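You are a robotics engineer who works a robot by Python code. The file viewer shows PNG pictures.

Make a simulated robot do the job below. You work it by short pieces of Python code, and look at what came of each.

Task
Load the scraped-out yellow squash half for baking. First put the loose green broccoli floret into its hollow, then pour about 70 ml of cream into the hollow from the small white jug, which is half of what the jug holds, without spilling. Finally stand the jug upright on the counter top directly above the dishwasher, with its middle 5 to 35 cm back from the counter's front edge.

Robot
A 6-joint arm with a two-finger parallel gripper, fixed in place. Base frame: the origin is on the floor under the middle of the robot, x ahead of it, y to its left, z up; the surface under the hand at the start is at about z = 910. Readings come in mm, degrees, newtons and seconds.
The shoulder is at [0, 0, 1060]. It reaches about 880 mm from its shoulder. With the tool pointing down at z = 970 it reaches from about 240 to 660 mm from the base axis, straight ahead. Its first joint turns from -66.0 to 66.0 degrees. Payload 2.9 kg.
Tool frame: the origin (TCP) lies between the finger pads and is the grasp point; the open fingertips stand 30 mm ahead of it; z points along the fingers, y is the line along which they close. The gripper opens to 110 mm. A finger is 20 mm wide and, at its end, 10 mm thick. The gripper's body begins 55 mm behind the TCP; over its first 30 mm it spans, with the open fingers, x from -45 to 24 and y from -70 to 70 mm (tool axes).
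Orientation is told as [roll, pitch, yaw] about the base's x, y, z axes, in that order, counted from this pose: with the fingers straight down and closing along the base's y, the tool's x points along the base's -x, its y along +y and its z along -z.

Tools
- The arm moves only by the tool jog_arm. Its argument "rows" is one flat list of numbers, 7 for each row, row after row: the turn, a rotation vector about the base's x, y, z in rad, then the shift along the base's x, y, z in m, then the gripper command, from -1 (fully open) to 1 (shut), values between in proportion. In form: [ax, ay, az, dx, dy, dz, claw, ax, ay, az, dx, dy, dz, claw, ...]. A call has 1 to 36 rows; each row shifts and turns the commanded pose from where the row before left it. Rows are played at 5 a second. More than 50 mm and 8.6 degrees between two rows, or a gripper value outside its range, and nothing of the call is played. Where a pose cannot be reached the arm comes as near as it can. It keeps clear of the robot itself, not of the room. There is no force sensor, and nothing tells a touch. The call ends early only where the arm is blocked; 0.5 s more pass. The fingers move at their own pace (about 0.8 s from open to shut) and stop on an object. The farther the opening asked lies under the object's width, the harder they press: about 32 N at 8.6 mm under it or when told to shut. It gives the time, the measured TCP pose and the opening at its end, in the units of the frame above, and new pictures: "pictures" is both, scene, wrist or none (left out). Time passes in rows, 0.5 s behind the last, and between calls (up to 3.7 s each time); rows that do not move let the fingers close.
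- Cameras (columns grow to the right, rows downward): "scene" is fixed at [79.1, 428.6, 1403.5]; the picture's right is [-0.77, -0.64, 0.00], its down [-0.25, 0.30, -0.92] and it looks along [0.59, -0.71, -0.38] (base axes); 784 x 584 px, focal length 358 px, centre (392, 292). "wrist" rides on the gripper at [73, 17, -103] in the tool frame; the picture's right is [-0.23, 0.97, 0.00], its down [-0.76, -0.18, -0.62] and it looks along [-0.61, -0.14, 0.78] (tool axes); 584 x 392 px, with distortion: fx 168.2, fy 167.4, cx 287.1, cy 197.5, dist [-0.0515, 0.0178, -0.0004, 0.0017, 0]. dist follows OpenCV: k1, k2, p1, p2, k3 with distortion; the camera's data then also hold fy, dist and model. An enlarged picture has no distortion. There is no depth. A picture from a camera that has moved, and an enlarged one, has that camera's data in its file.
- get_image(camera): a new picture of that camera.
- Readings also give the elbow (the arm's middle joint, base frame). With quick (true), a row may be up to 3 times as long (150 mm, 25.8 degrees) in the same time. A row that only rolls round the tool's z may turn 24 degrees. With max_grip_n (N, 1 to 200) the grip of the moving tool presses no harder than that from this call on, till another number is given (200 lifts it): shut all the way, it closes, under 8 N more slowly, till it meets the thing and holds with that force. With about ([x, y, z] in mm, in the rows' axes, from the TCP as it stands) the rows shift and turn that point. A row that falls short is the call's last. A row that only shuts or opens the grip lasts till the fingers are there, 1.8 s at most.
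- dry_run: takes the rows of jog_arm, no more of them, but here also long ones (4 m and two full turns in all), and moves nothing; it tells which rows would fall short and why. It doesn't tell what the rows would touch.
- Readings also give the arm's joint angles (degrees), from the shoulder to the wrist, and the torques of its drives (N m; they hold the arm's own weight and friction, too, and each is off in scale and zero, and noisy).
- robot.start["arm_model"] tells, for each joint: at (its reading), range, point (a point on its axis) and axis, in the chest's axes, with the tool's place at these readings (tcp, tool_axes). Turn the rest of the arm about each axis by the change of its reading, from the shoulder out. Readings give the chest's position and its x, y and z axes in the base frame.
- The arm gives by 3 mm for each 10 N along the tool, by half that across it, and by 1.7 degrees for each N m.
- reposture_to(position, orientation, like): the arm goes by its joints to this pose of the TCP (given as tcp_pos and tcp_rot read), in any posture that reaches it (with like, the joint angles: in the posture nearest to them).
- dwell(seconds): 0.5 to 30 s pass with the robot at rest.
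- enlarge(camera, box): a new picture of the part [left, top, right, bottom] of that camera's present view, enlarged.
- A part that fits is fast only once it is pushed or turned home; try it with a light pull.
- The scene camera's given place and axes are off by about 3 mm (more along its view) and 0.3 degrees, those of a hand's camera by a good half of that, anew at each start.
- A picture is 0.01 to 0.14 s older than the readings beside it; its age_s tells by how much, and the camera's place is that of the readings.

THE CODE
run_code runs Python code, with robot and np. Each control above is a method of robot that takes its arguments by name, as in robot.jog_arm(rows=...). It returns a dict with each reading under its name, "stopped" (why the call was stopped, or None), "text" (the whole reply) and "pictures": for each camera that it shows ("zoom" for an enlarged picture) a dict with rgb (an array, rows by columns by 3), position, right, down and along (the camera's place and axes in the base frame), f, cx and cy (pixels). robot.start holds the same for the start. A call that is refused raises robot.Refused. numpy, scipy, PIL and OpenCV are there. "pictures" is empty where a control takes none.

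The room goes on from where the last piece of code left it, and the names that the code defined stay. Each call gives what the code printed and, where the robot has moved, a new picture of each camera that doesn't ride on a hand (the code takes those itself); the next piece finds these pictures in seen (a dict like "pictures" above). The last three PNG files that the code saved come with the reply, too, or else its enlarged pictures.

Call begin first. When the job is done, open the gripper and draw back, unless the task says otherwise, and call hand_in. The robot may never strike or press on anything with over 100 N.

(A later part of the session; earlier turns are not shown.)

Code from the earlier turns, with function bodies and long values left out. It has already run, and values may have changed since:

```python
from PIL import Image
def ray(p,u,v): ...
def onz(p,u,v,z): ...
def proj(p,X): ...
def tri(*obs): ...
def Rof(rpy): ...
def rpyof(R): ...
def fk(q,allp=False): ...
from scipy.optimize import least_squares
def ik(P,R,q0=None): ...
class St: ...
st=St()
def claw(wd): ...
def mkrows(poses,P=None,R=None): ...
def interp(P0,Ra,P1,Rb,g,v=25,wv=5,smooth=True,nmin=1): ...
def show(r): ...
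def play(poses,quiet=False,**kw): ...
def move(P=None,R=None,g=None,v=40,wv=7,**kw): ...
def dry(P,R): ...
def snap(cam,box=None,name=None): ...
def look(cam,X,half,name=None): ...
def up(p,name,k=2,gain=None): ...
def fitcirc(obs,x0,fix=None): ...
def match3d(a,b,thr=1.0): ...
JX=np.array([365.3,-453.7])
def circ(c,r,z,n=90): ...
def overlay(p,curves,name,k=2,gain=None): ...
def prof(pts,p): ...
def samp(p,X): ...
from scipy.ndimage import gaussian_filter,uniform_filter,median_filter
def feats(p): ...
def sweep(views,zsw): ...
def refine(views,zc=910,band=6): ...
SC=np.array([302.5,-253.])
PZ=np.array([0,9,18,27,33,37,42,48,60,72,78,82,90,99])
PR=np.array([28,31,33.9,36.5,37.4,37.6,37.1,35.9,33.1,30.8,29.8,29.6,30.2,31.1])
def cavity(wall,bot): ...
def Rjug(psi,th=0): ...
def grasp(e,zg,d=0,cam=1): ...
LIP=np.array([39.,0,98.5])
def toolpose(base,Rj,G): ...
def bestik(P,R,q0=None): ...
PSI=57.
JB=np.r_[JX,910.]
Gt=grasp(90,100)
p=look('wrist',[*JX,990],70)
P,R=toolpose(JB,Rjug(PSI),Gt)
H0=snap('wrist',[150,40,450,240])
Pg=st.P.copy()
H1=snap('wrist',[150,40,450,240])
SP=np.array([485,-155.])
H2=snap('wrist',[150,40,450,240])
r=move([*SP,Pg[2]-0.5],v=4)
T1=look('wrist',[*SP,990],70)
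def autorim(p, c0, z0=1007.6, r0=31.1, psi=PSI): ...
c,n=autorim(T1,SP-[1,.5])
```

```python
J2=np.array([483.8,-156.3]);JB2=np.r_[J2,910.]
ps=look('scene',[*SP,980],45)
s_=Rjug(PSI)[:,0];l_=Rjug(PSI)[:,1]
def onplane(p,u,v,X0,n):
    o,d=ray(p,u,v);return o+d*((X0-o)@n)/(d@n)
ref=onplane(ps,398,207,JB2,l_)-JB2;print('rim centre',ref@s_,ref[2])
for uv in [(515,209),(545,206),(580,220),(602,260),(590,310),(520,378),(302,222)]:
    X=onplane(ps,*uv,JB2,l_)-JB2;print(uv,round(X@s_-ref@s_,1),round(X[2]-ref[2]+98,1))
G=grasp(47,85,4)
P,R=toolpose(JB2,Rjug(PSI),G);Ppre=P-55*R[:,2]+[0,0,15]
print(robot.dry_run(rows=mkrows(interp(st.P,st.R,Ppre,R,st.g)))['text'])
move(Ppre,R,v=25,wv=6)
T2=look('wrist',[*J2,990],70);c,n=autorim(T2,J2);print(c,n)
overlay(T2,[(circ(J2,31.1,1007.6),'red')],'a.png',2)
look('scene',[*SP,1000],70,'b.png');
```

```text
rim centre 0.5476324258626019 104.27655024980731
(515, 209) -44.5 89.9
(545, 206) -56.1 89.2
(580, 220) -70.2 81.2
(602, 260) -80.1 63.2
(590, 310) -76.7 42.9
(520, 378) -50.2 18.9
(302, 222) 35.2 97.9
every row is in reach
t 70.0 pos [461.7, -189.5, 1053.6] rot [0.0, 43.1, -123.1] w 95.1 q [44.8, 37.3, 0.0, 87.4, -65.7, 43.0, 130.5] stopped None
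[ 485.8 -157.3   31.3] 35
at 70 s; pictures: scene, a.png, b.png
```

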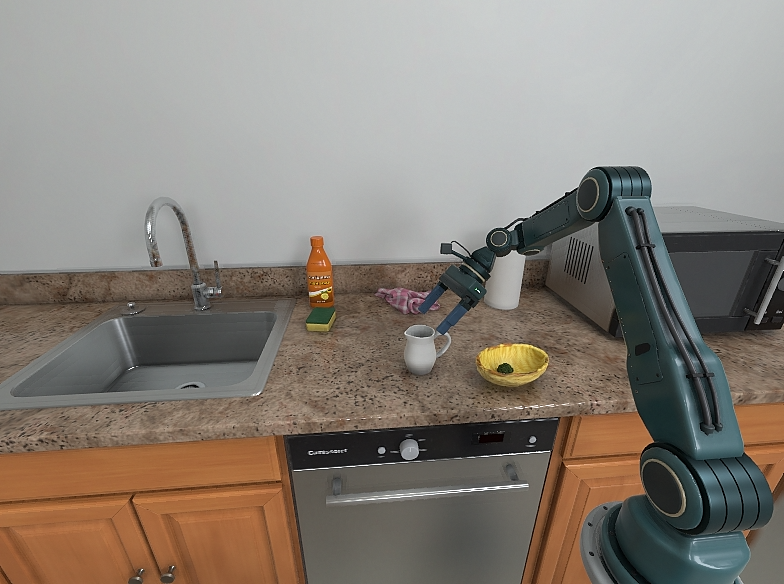

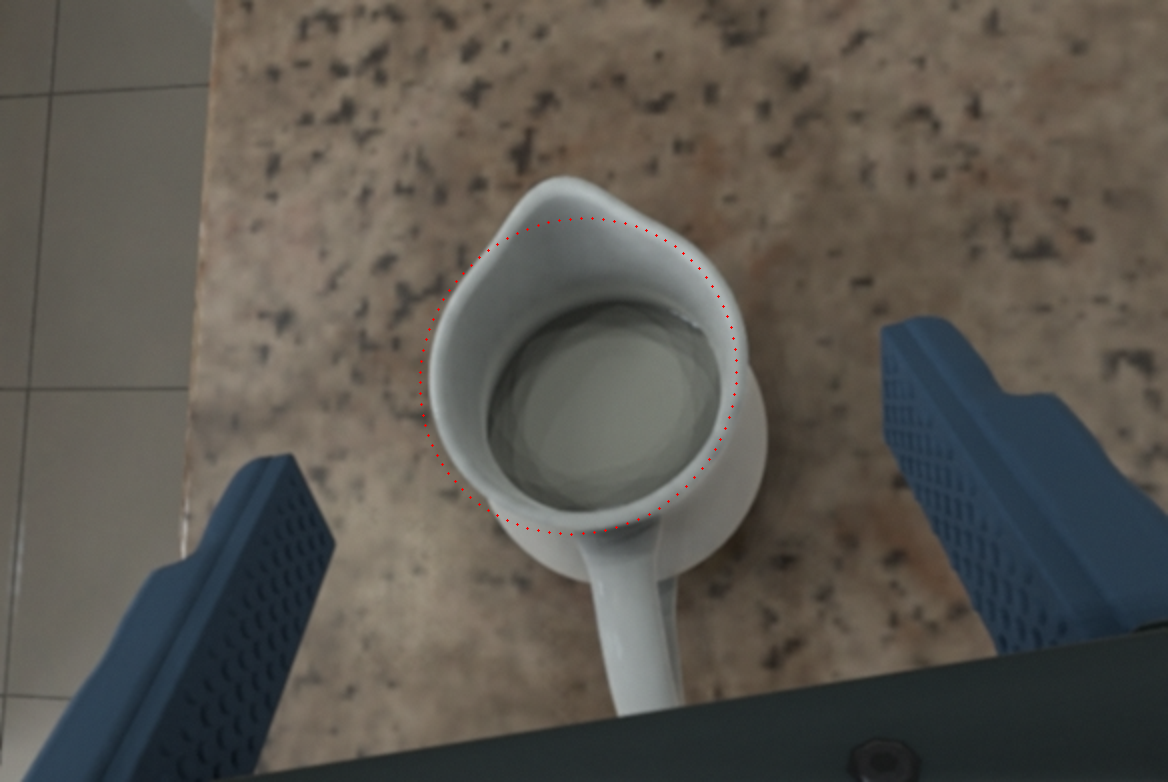

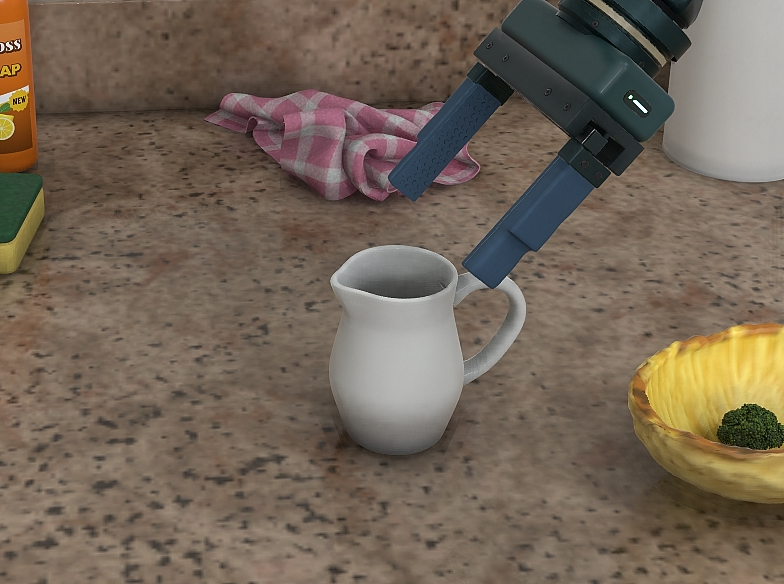

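```python
J2=np.array([484.8,-156.8]);JB2=np.r_[J2,910.]
P,R=toolpose(JB2,Rjug(PSI),G)
move(P,R,v=12)
look('scene',[*SP,990],50,'a.png')
play([(st.P,st.R,claw(70))]*3)
r=play([(st.P,st.R,claw(w_)) for w_ in (66,63,60,57,54,50,40,0,0,0)])
look('scene',[*SP,990],50,'b.png')
BOX=[175,80,400,230]
K0=snap('wrist',BOX);up(K0,'c.png',2)
Pg2=st.P.copy();Rg2=st.R.copy();rg=r
```

```text
t 72.0 pos [481.3, -159.1, 998.1] rot [-0.1, 42.9, -123.1] w 95.1 q [39.9, 40.6, 0.0, 92.6, -56.9, 36.2, 122.8] stopped None
t 73.1 pos [481.3, -159.1, 998.1] rot [-0.1, 42.9, -123.1] w 70.3 q [39.9, 40.6, 0.0, 92.6, -56.9, 36.2, 122.8] stopped None
t 75.9 pos [481.1, -159.0, 998.1] rot [0.0, 42.9, -123.0] w 62.2 q [39.9, 40.6, 0.0, 92.7, -56.8, 36.1, 122.6] stopped None
at 76 s; pictures: scene, a.png, b.png, c.png
```

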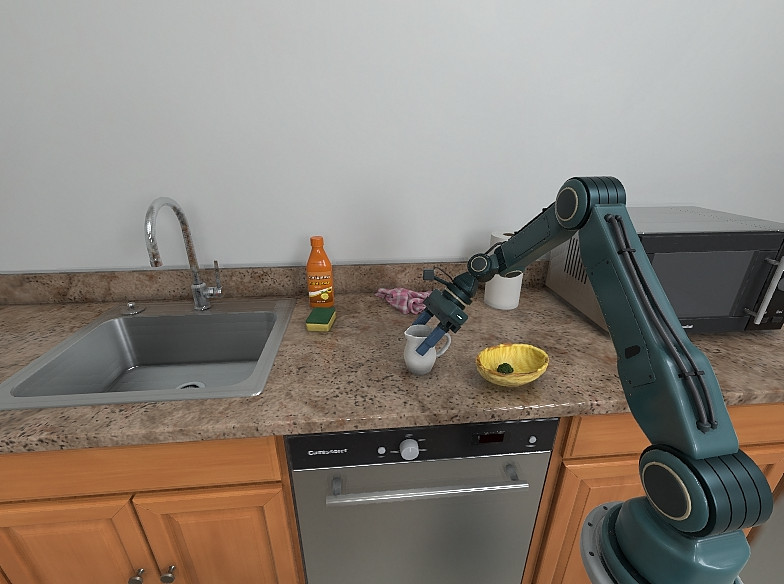

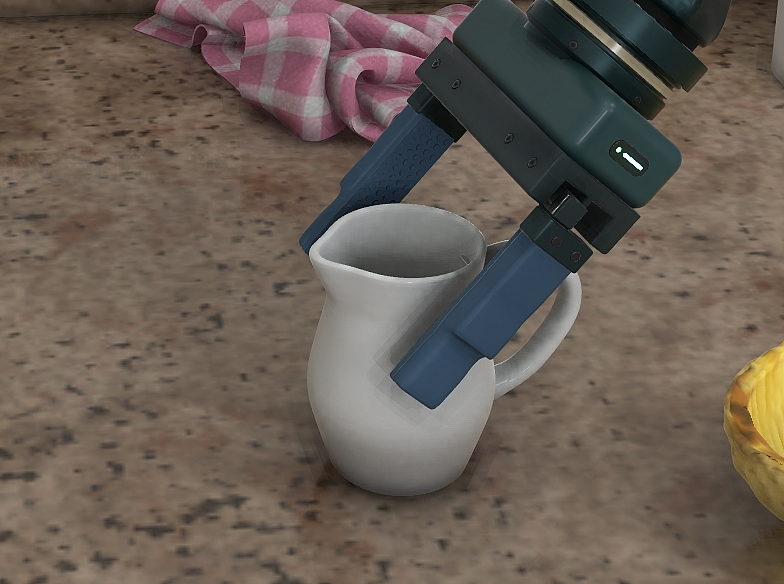

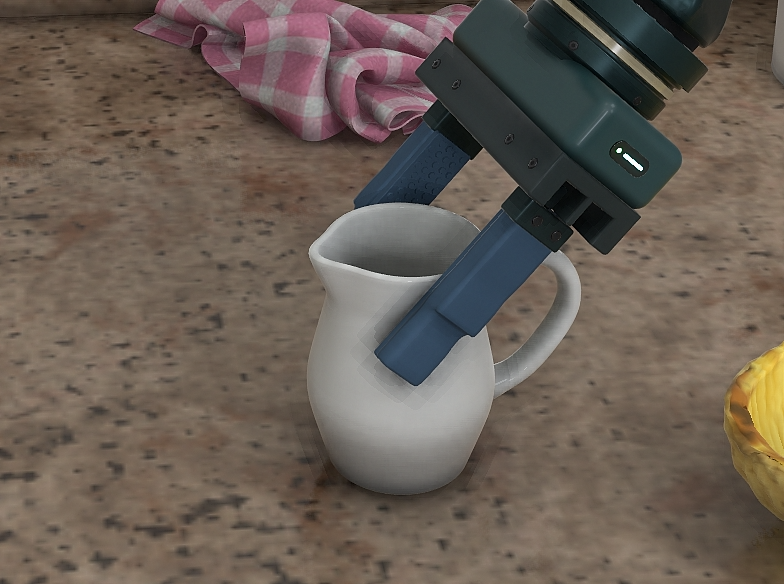

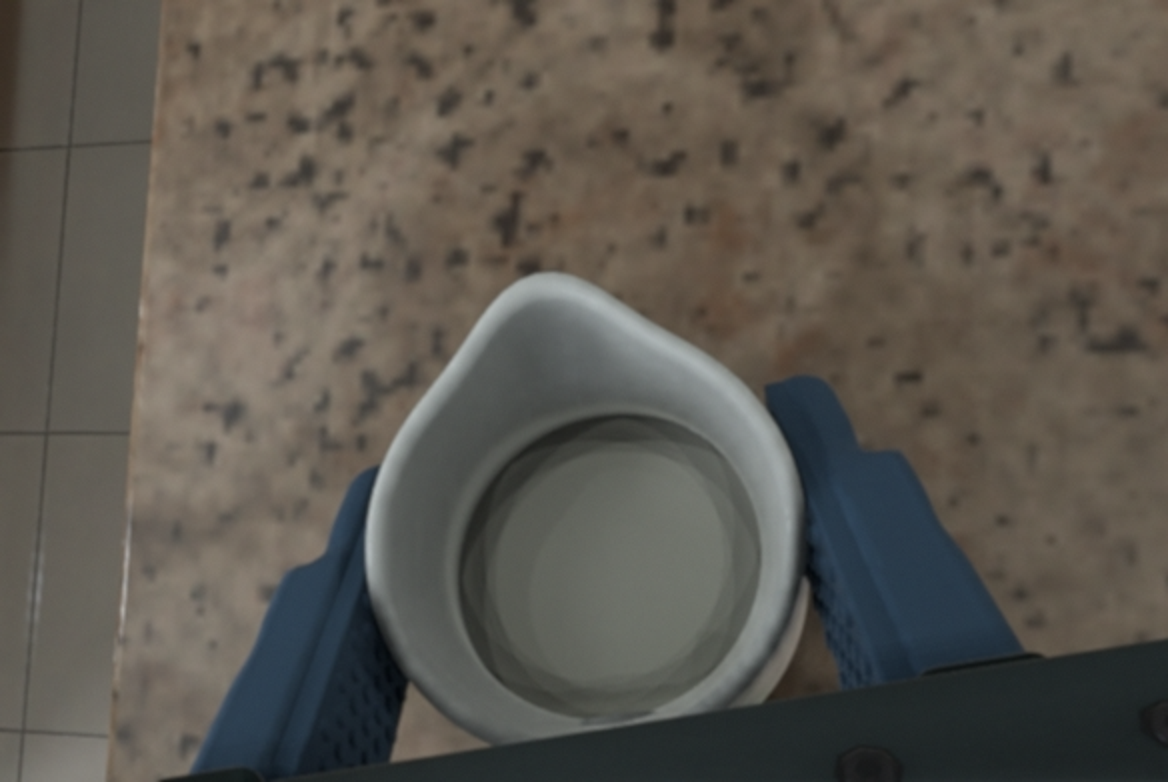

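```python
# actual grasp, from measured pose
Pm=np.array(rg['tcp_pos']);Rm=Rof(rg['tcp_rot']);Rj0=Rjug(PSI)
c,n=autorim(K0,J2);print('rim centre',c,n, 'spout',onz(K0,550/2,272/2,1007.6)[:2]-c[:2])
Gc=(Rj0.T@(Pg2-JB2),Rj0.T@Rg2)
r=move(Pg2+[0,0,25],v=8);
K1=snap('wrist',BOX)
aa=np.radians(np.arange(0,360,10));zz=np.arange(0,100,3.)
JS=np.array([[np.interp(z_,PZ,PR)*np.cos(a),np.interp(z_,PZ,PR)*np.sin(a),z_] for z_ in zz for a in aa]+[[r_*np.cos(a),r_*np.sin(a),0] for r_ in(0,10,20) for a in aa]+[[39,0,98],[35,0,90]])
sq_s=Rjug(59)[:,0];sq_l=Rjug(59)[:,1]
RING=np.array([np.r_[SC,967]+k1*np.cos(a)*sq_s+k2*np.sin(a)*sq_l for k1,k2 in[(76,52),(81,57),(86,62)] for a in np.radians(np.arange(0,360,4))])
from scipy.spatial.distance import cdist
TH=[0,15,30,40,48,56,65,75,85];AA=[45,22,-10,-30,-35,-35,-35,-35,-35];LZ=[1088,1080,1063,1043,1029,1018,1008,1001,996]
def pourpose(th):
    Rj=Rjug(PSI,th);lip=np.r_[SC+np.interp(th,TH,AA)*s_[:2],np.interp(th,TH,LZ)];base=lip-Rj@LIP
    return toolpose(base,Rj,Gc)+(base,Rj,lip)
q=st.last['joint angles']
for th in range(0,86,5):
    P,R,base,Rj,lip=pourpose(th);q,er=ik(P,R,q);X=base+JS@Rj.T
    print(th,q,round(er,1),'clear',round(cdist(X,RING).min(),1),'lowest',round(X[:,2].min()))
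d=np.abs(K1['rgb'].astype(float)-K0['rgb']).mean(2);Image.fromarray(np.clip(d*5,0,255).astype('uint8')).save('a.png')
```

```text
rim centre [ 485.5 -156.5   31.2] 42 spout [23.4 31.1]
t 77.3 pos [482.4, -159.5, 1022.7] rot [0.0, 42.9, -123.0] w 62.2 q [40.0, 38.7, 0.0, 90.9, -59.2, 38.1, 126.5] stopped None
0 [ 64.   28.    0.   99.8 -72.3  53.8 119.2] 8.6 clear 32.5 lowest 990
5 [ 64.   26.1   0.  100.1 -67.6  56.  116.3] 3.9 clear 33.1 lowest 988
10 [ 63.7  24.2   0.  100.4 -62.2  58.  112.9] 0.0 clear 32.1 lowest 988
15 [ 62.3  22.1   0.  100.8 -55.1  60.  108.7] 0.0 clear 31.0 lowest 988
20 [ 60.8  20.4   0.  101.4 -46.3  61.4 102.8] 0.0 clear 26.7 lowest 986
25 [ 59.   18.8   0.  102.2 -36.6  62.2  96.1] 0.0 clear 22.3 lowest 984
30 [ 56.9  17.5   0.  103.  -26.3  62.3  89.2] 0.0 clear 17.5 lowest 983
35 [ 54.3  16.8   0.  104.4 -15.5  60.9  82.1] 0.0 clear 11.7 lowest 979
40 [ 51.7  16.5   0.  105.6  -5.5  58.8  76. ] 0.0 clear 14.8 lowest 975
45 [ 48.2  16.2   0.  107.1   3.5  56.1  71.9] 0.0 clear 16.0 lowest 972
50 [ 44.6  16.2   0.  108.5  11.5  53.3  69. ] 0.0 clear 16.2 lowest 971
55 [ 40.8  16.4   0.  109.8  18.9  50.5  67.3] 0.0 clear 16.1 lowest 972
60 [ 37.   17.    0.  110.9  25.8  47.8  66.1] 0.0 clear 16.6 lowest 974
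65 [ 33.3  18.    0.  111.9  32.1  45.2  65.6] 0.0 clear 17.2 lowest 976
70 [ 29.8  19.1   0.  112.6  38.3  43.   65.4] 0.0 clear 19.4 lowest 981
75 [ 26.4  20.7   0.  113.2  44.1  40.8  65.5] 0.0 clear 21.4 lowest 985
80 [ 23.2  22.4   0.  113.7  49.6  38.9  65.8] 0.0 clear 24.1 lowest 989
85 [ 20.3  24.5   0.  114.   54.9  37.1  66.3] 0.0 clear 26.6 lowest 992
at 77 s; pictures: scene, a.png
```

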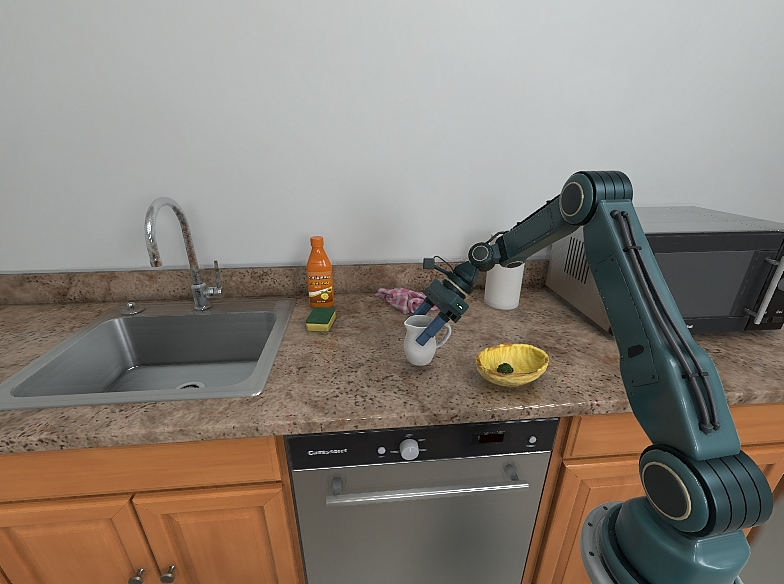

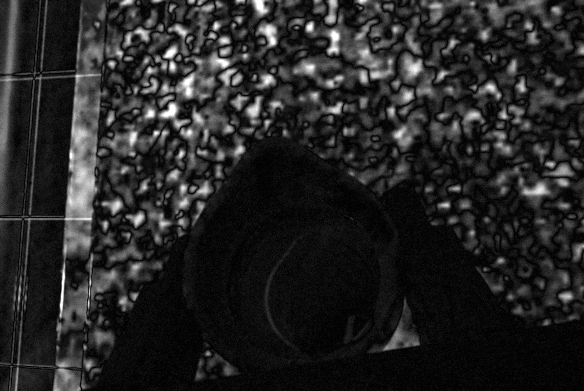

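```python
AA=[70,45,8,-24,-35,-35,-35,-35,-35];LZ=[1088,1080,1064,1046,1029,1018,1008,1001,996]
move(Pg2+[0,0,85],v=14)
P,R=pourpose(15)[:2]
print(robot.dry_run(rows=mkrows(interp(st.P,st.R,P,R,1.,18,3)))['text'])
move(P,R,v=18,wv=3);st.th=15
def tilt(th1,rate=2.0,hold=0,quiet=True):
    n=max(1,int(np.ceil(abs(th1-st.th)/rate*1.57)))
    ths=st.th+(th1-st.th)*(1-np.cos(np.pi*np.arange(1,n+1)/n))/2
    poses=[pourpose(t)[:2]+(1.,) for t in ths];poses+=[poses[-1]]*hold
    r=play(poses,quiet=quiet);st.th=th1;return r
def jugnow(r=None):
    r=r or st.last
    Rj=Rof(r['tcp_rot'])@(Rj0.T@Rm).T;base=np.array(r['tcp_pos'])-Rj@(Rj0.T@(Pm-JB2))
    return base,Rj,np.degrees(np.arccos(Rj[2,2]))
CAL={}
for th in (15,25,32,38):
    if th!=15: tilt(th,hold=3)
    else: robot.dwell(seconds=1)
    CAL[th]=(snap('wrist',BOX),jugnow());print(th,jugnow()[2].round(1),st.last['joint torques'],st.last['gripper_width'])
def mosaic(ps,name,crop=(150,110,440,391),k=1.8,gain=(20,190),nc=2):
    ims=[np.clip((p['rgb'][crop[1]:crop[3],crop[0]:crop[2]].astype(float)-gain[0])*255/(gain[1]-gain[0]),0,255).astype('uint8') for p in ps]
    while len(ims)%nc: ims.append(ims[0]*0)
    a=np.vstack([np.hstack(ims[i:i+nc]) for i in range(0,len(ims),nc)])
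    Image.fromarray(a).resize((int(a.shape[1]*k),int(a.shape[0]*k)),Image.BICUBIC).save(name)
mosaic([CAL[t][0] for t in CAL],'a.png')
look('scene',[*SC,1010],62,'b.png');
```

```text
t 79.0 pos [483.8, -160.9, 1082.8] rot [0.1, 42.9, -123.0] w 62.2 q [40.4, 35.2, 0.0, 84.8, -66.7, 42.7, 137.4] stopped None
every row is in reach
t 82.9 pos [301.4, -252.2, 1081.7] rot [-0.1, 28.0, -123.0] w 62.2 q [59.6, 20.6, 0.0, 103.0, -53.3, 58.5, 109.3] stopped None
15 14.9 [0.11, -11.64, -0.54, -5.39, -0.93, -0.18, 0.06] 62.2
25 25.1 [-0.11, -11.33, -0.29, -5.89, -0.61, -0.04, 0.0] 62.2
32 32.1 [-0.16, -11.29, -0.43, -5.71, -0.38, 0.01, 0.01] 62.2
38 38.0 [0.1, -11.33, -0.47, -6.08, -0.21, 0.01, 0.06] 62.2
at 90 s; pictures: scene, a.png, b.png
```

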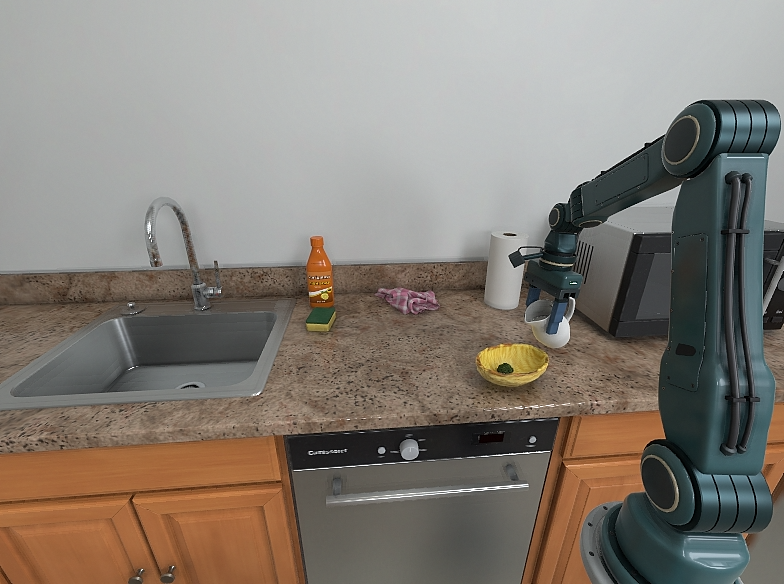

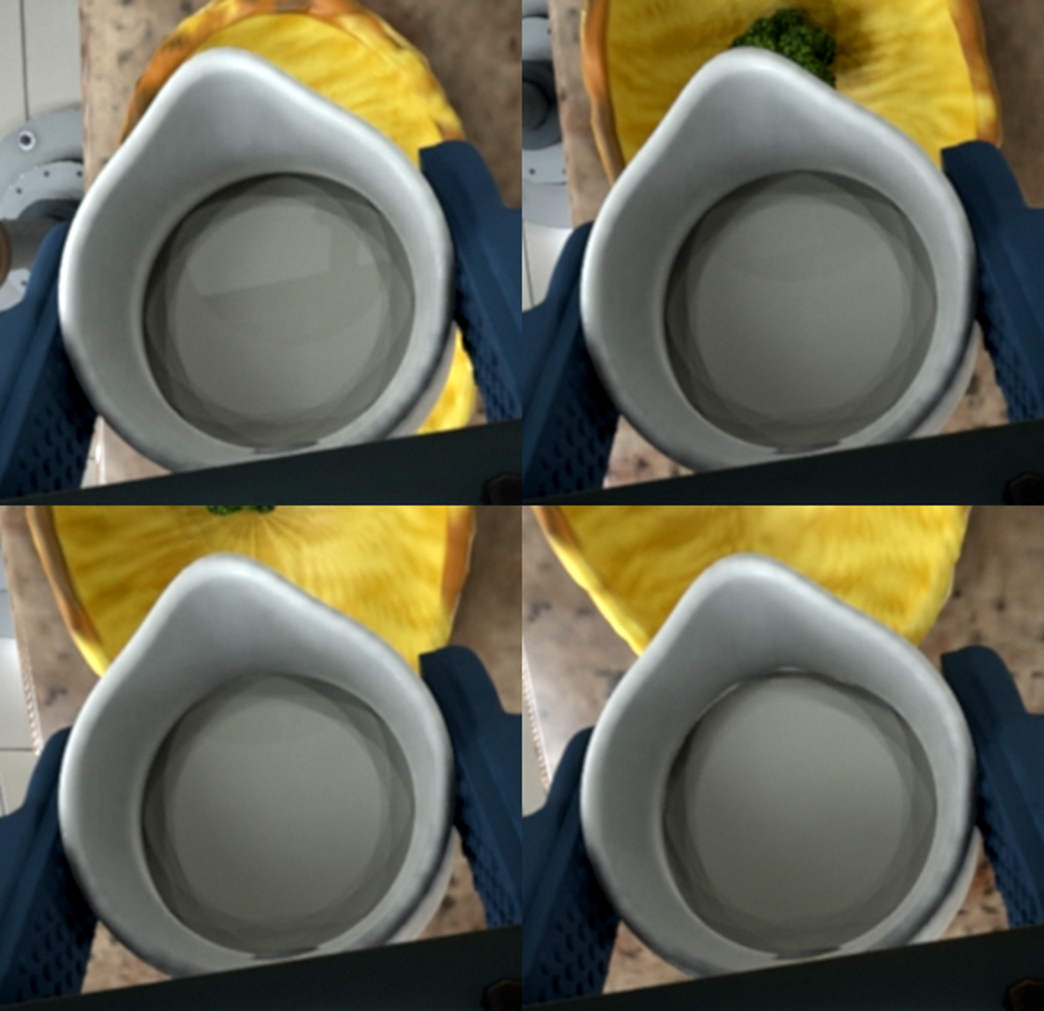

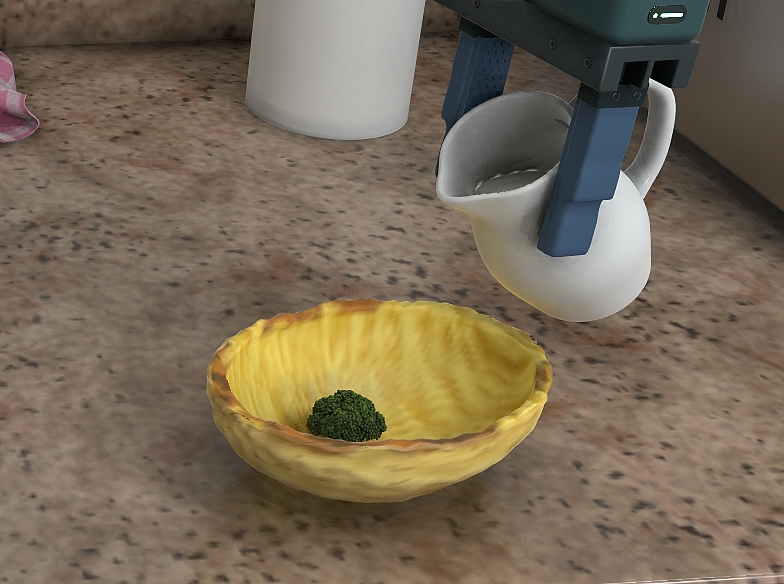

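```python
SB=[478,305,578,392]
BOX2=[150,10,420,200]
WS=[];SS=[]
for th in (42,45,47.5,50):
    tilt(th,rate=1.0,hold=4)
    WS.append(snap('wrist',BOX2));SS.append(snap('scene',SB));print(th,jugnow()[2].round(1),st.last['time_s'],st.last['joint torques'])
mosaic(WS,'a.png',crop=(0,0,584,391),k=1.2,gain=(10,230))
mosaic(SS,'b.png',crop=(50,0,720,560),k=1,gain=(0,255))
```

```text
42 41.9 92.5 [-0.1, -11.75, -0.58, -5.88, 0.02, 0.0, 0.03]
45 44.7 94.4 [0.11, -11.66, -0.2, -5.94, 0.08, -0.04, -0.01]
47.5 47.4 96.1 [-0.22, -11.6, -0.28, -5.79, 0.17, -0.1, 0.0]
50 49.9 97.8 [-0.19, -11.62, -0.1, -6.01, 0.22, -0.12, 0.0]
at 98 s; pictures: scene, a.png, b.png
```

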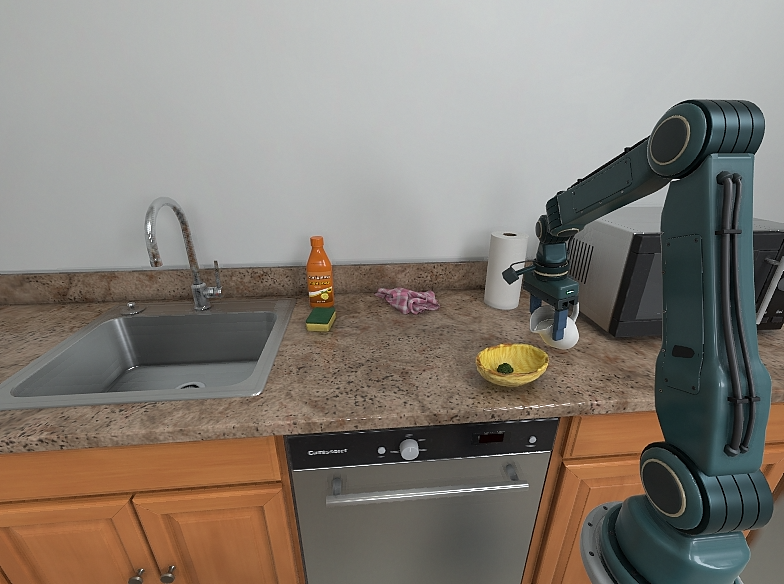

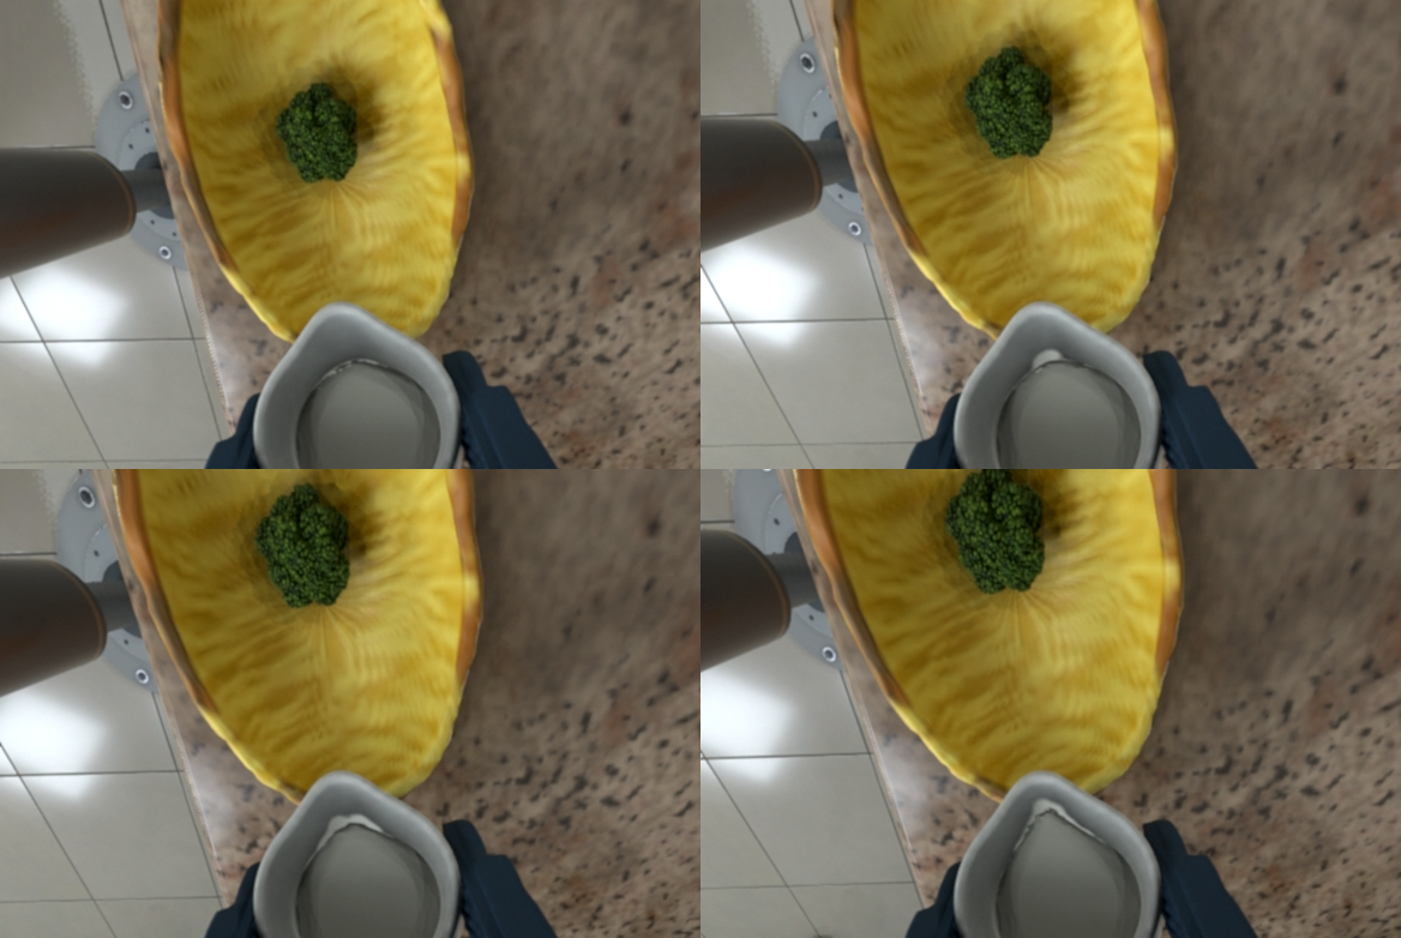

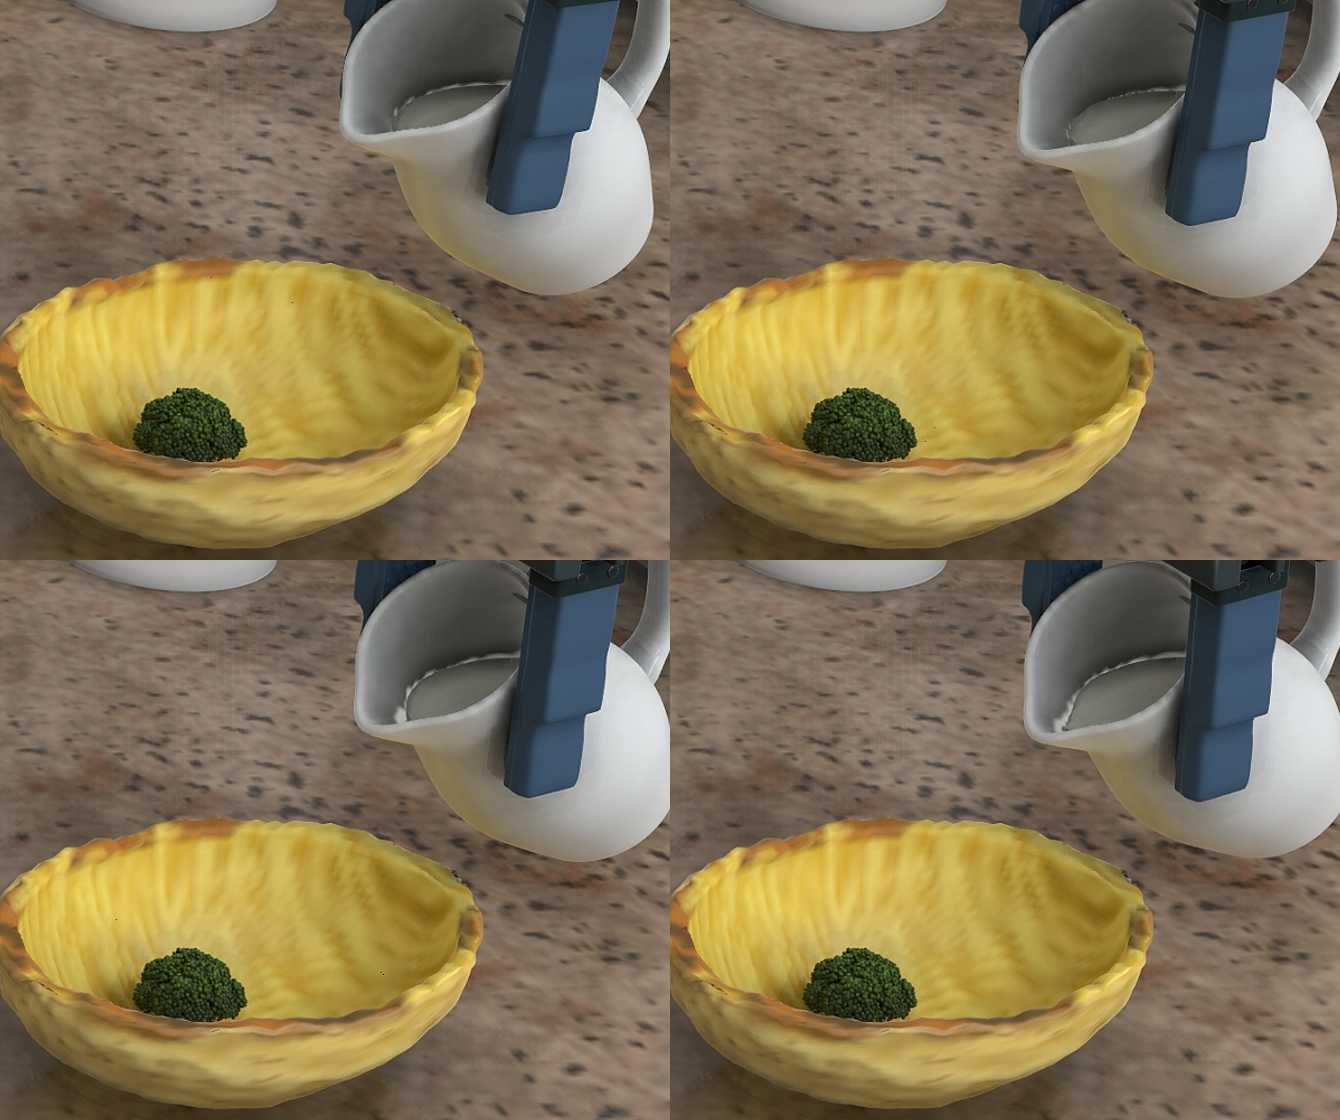

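```python
base,Rj,th=jugnow();lip=base+Rj@LIP;print('lip',lip,'rel',(lip[:2]-SC)@s_[:2],(lip[:2]-SC)@l_[:2])
wp=snap('wrist',BOX2);sp=snap('scene',SB)
plumb=np.c_[np.full(30,lip[0]),np.full(30,lip[1]),np.linspace(lip[2],920,30)]
RI=np.array([np.r_[SC,964]+76*np.cos(a)*sq_s+52*np.sin(a)*sq_l for a in np.radians(np.arange(0,360,4))])
overlay(wp,[(plumb,'red'),(RI,'blue')],'a.png',1.6);overlay(sp,[(plumb,'red'),(RI,'blue')],'b.png',1.3)
W50=snap('wrist',BOX)
```

```text
lip [ 283.8 -284.3 1025.7] rel -36.38296333114652 -1.3876835949252904
at 98 s; pictures: a.png, b.png
```

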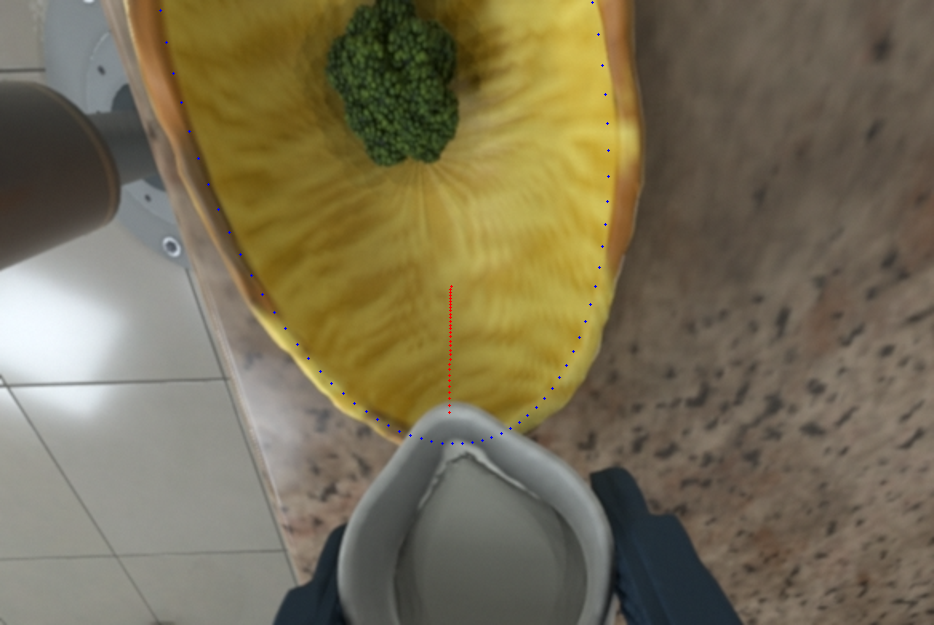

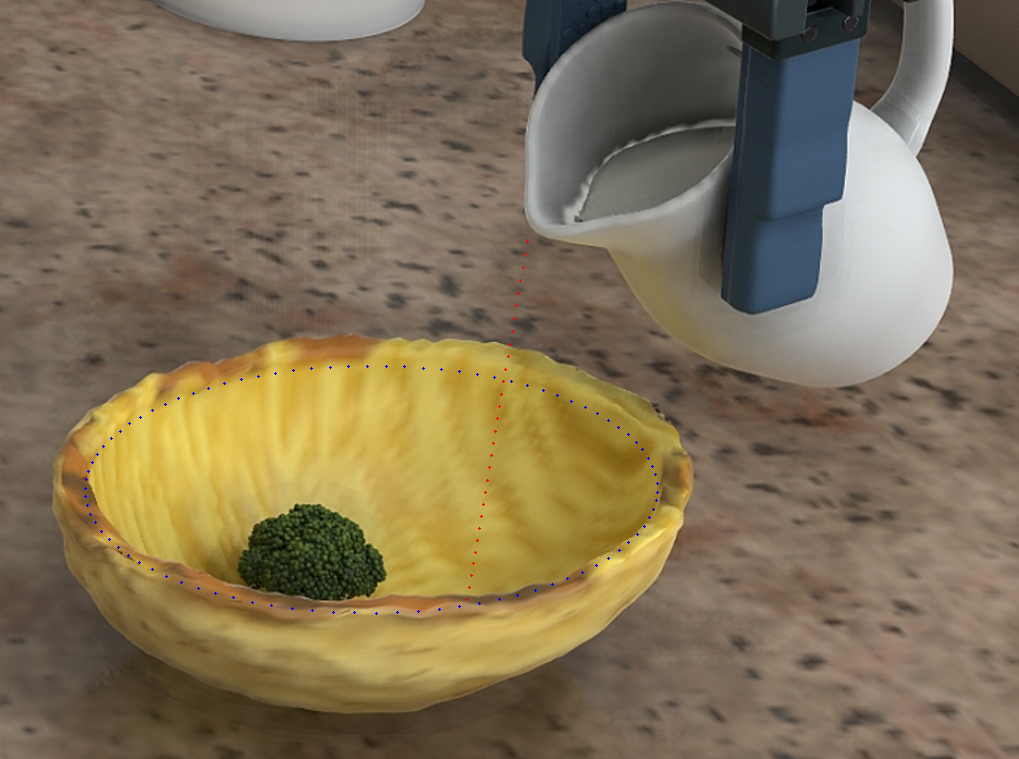

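```python
AA=[70,45,8,-20,-27,-27,-27,-27,-27];LZ=[1088,1080,1064,1047,1031,1020,1009,1002,997]
for th in (50,55,60,65,70):
    P,R,base,Rj,lip=pourpose(th);print(th,'clear',round(cdist(base+JS@Rj.T,RING).min(),1))
P,R=pourpose(50)[:2];move(P,R,v=2,quiet=True)
WS=[];SS=[]
for th in (52,53.5,55,56.5):
    tilt(th,rate=0.8,hold=3)
    WS.append(snap('wrist',BOX2));SS.append(snap('scene',SB));print(th,jugnow()[2].round(1),st.last['time_s'],st.last['joint torques'])
mosaic(WS,'a.png',crop=(0,0,584,391),k=1.2,gain=(10,230))
mosaic(SS,'b.png',crop=(50,0,720,560),k=1,gain=(0,255))
```

```text
50 clear 14.8
55 clear 15.0
60 clear 15.2
65 clear 15.5
70 clear 17.9
52 51.8 101.3 [-0.01, -11.5, -0.39, -5.82, 0.28, -0.13, 0.03]
53.5 53.5 102.8 [-0.07, -11.68, -0.3, -5.73, 0.32, -0.14, 0.05]
55 54.8 104.2 [-0.12, -11.43, -0.43, -5.82, 0.41, -0.2, 0.06]
56.5 56.5 106.3 [-0.08, -11.38, -0.31, -5.54, 0.5, -0.19, 0.02]
at 107 s; pictures: scene, a.png, b.png
```

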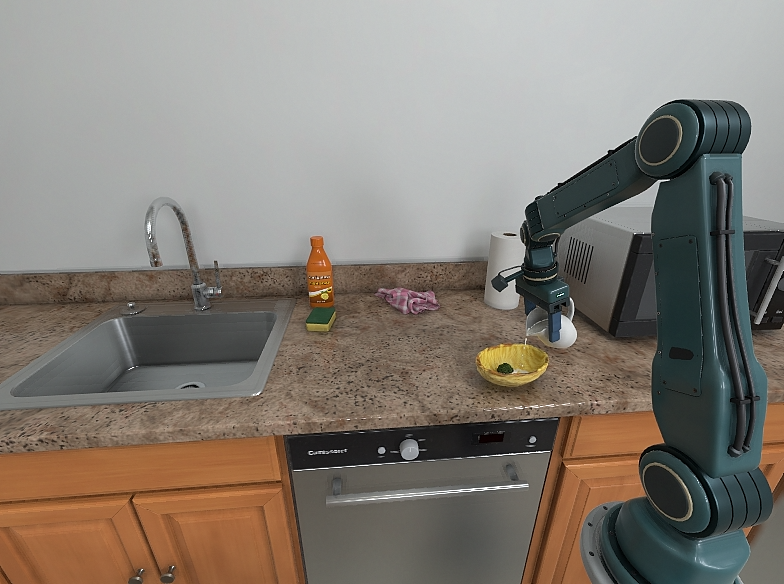

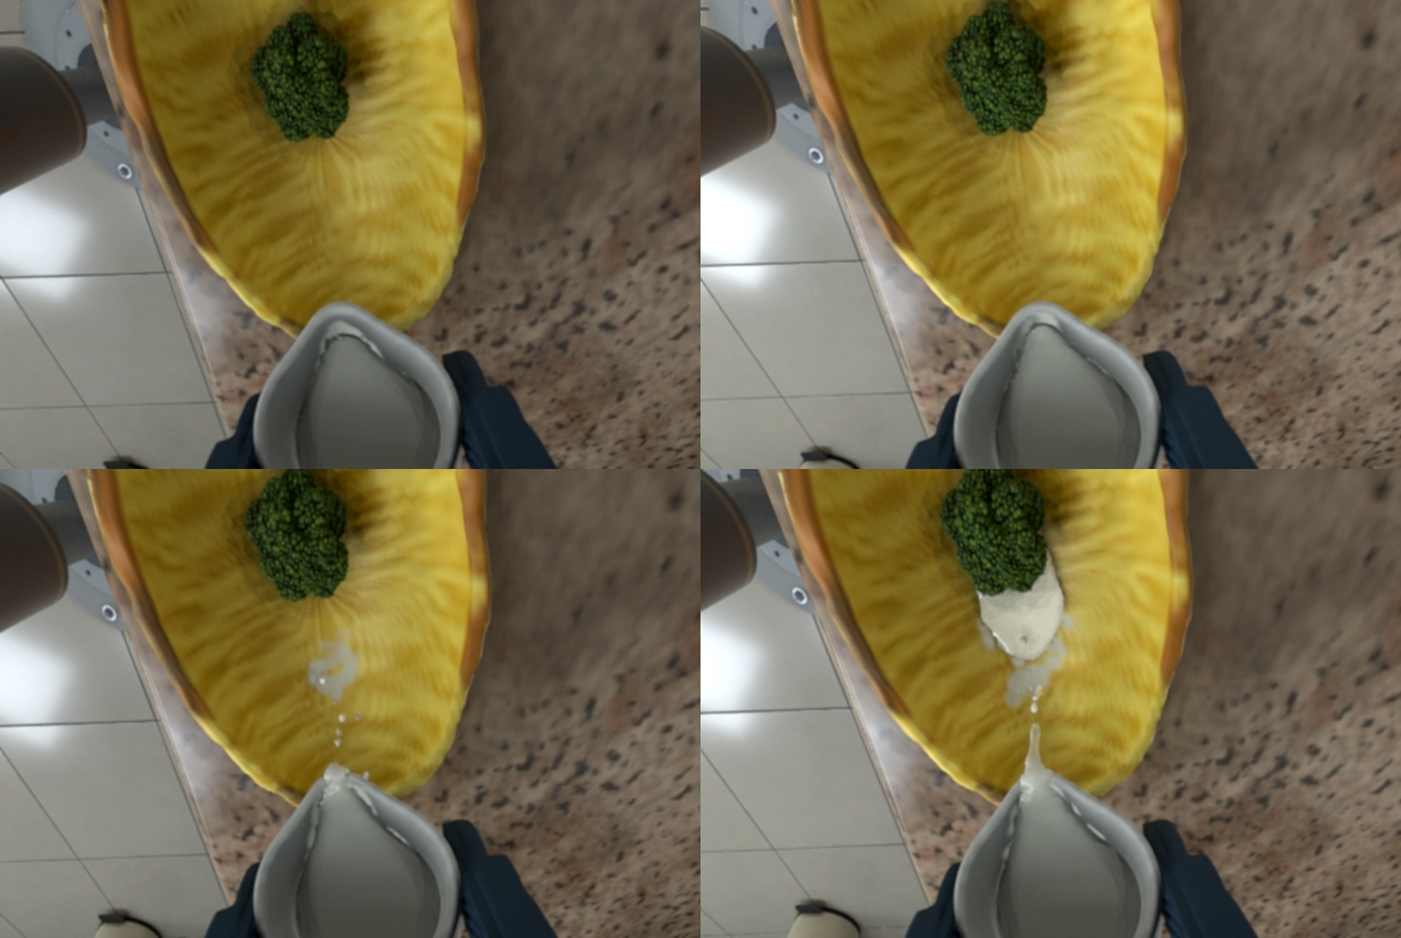

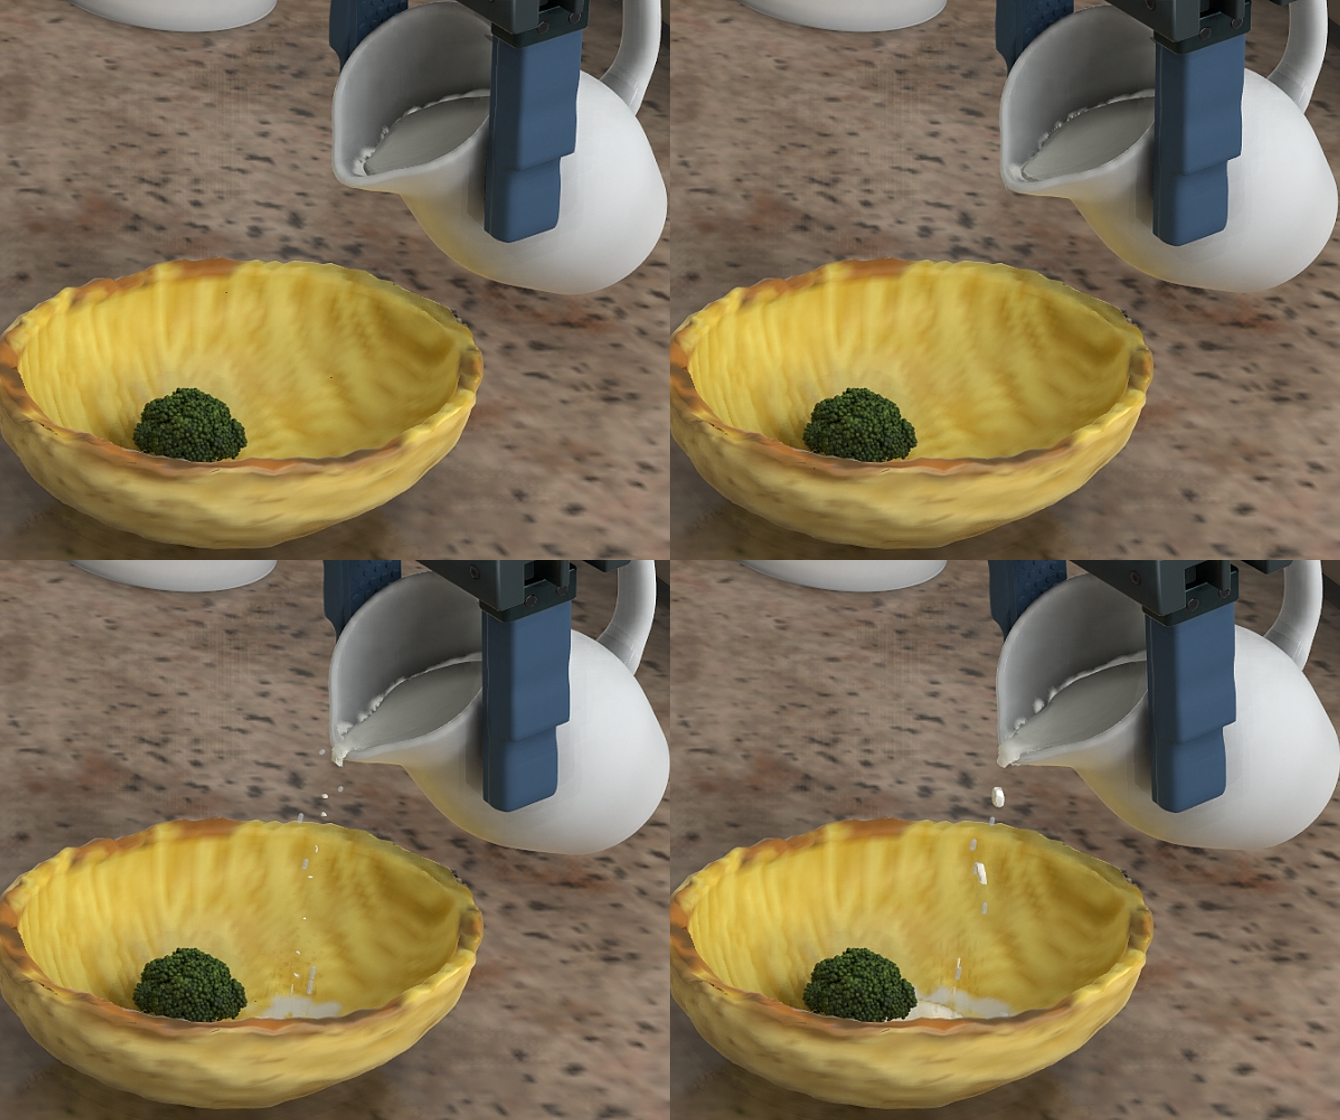

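```python
WS=[];SS=[]
for th,h in ((60,1),(64,1),(64,8),(64,10)):
    tilt(th,rate=1.0,hold=h)
    WS.append(snap('wrist',[150,0,435,190]));SS.append(snap('scene',SB));print(th,jugnow()[2].round(1),st.last['time_s'],st.last['joint torques'])
mosaic(WS,'a.png',crop=(0,0,584,391),k=1.2,gain=(10,230))
mosaic(SS,'b.png',crop=(50,0,720,560),k=1,gain=(0,255))
```

```text
60 60.0 112.5 [-0.27, -11.21, -0.29, -5.81, 0.65, -0.26, -0.03]
64 64.0 115.0 [-0.69, -11.01, -0.43, -5.48, 0.8, -0.2, -0.01]
64 64.0 117.6 [0.03, -11.23, -0.42, -5.32, 0.77, -0.33, -0.01]
64 64.0 120.5 [0.02, -11.34, -0.17, -5.22, 0.75, -0.3, 0.01]
at 121 s; pictures: scene, a.png, b.png
```

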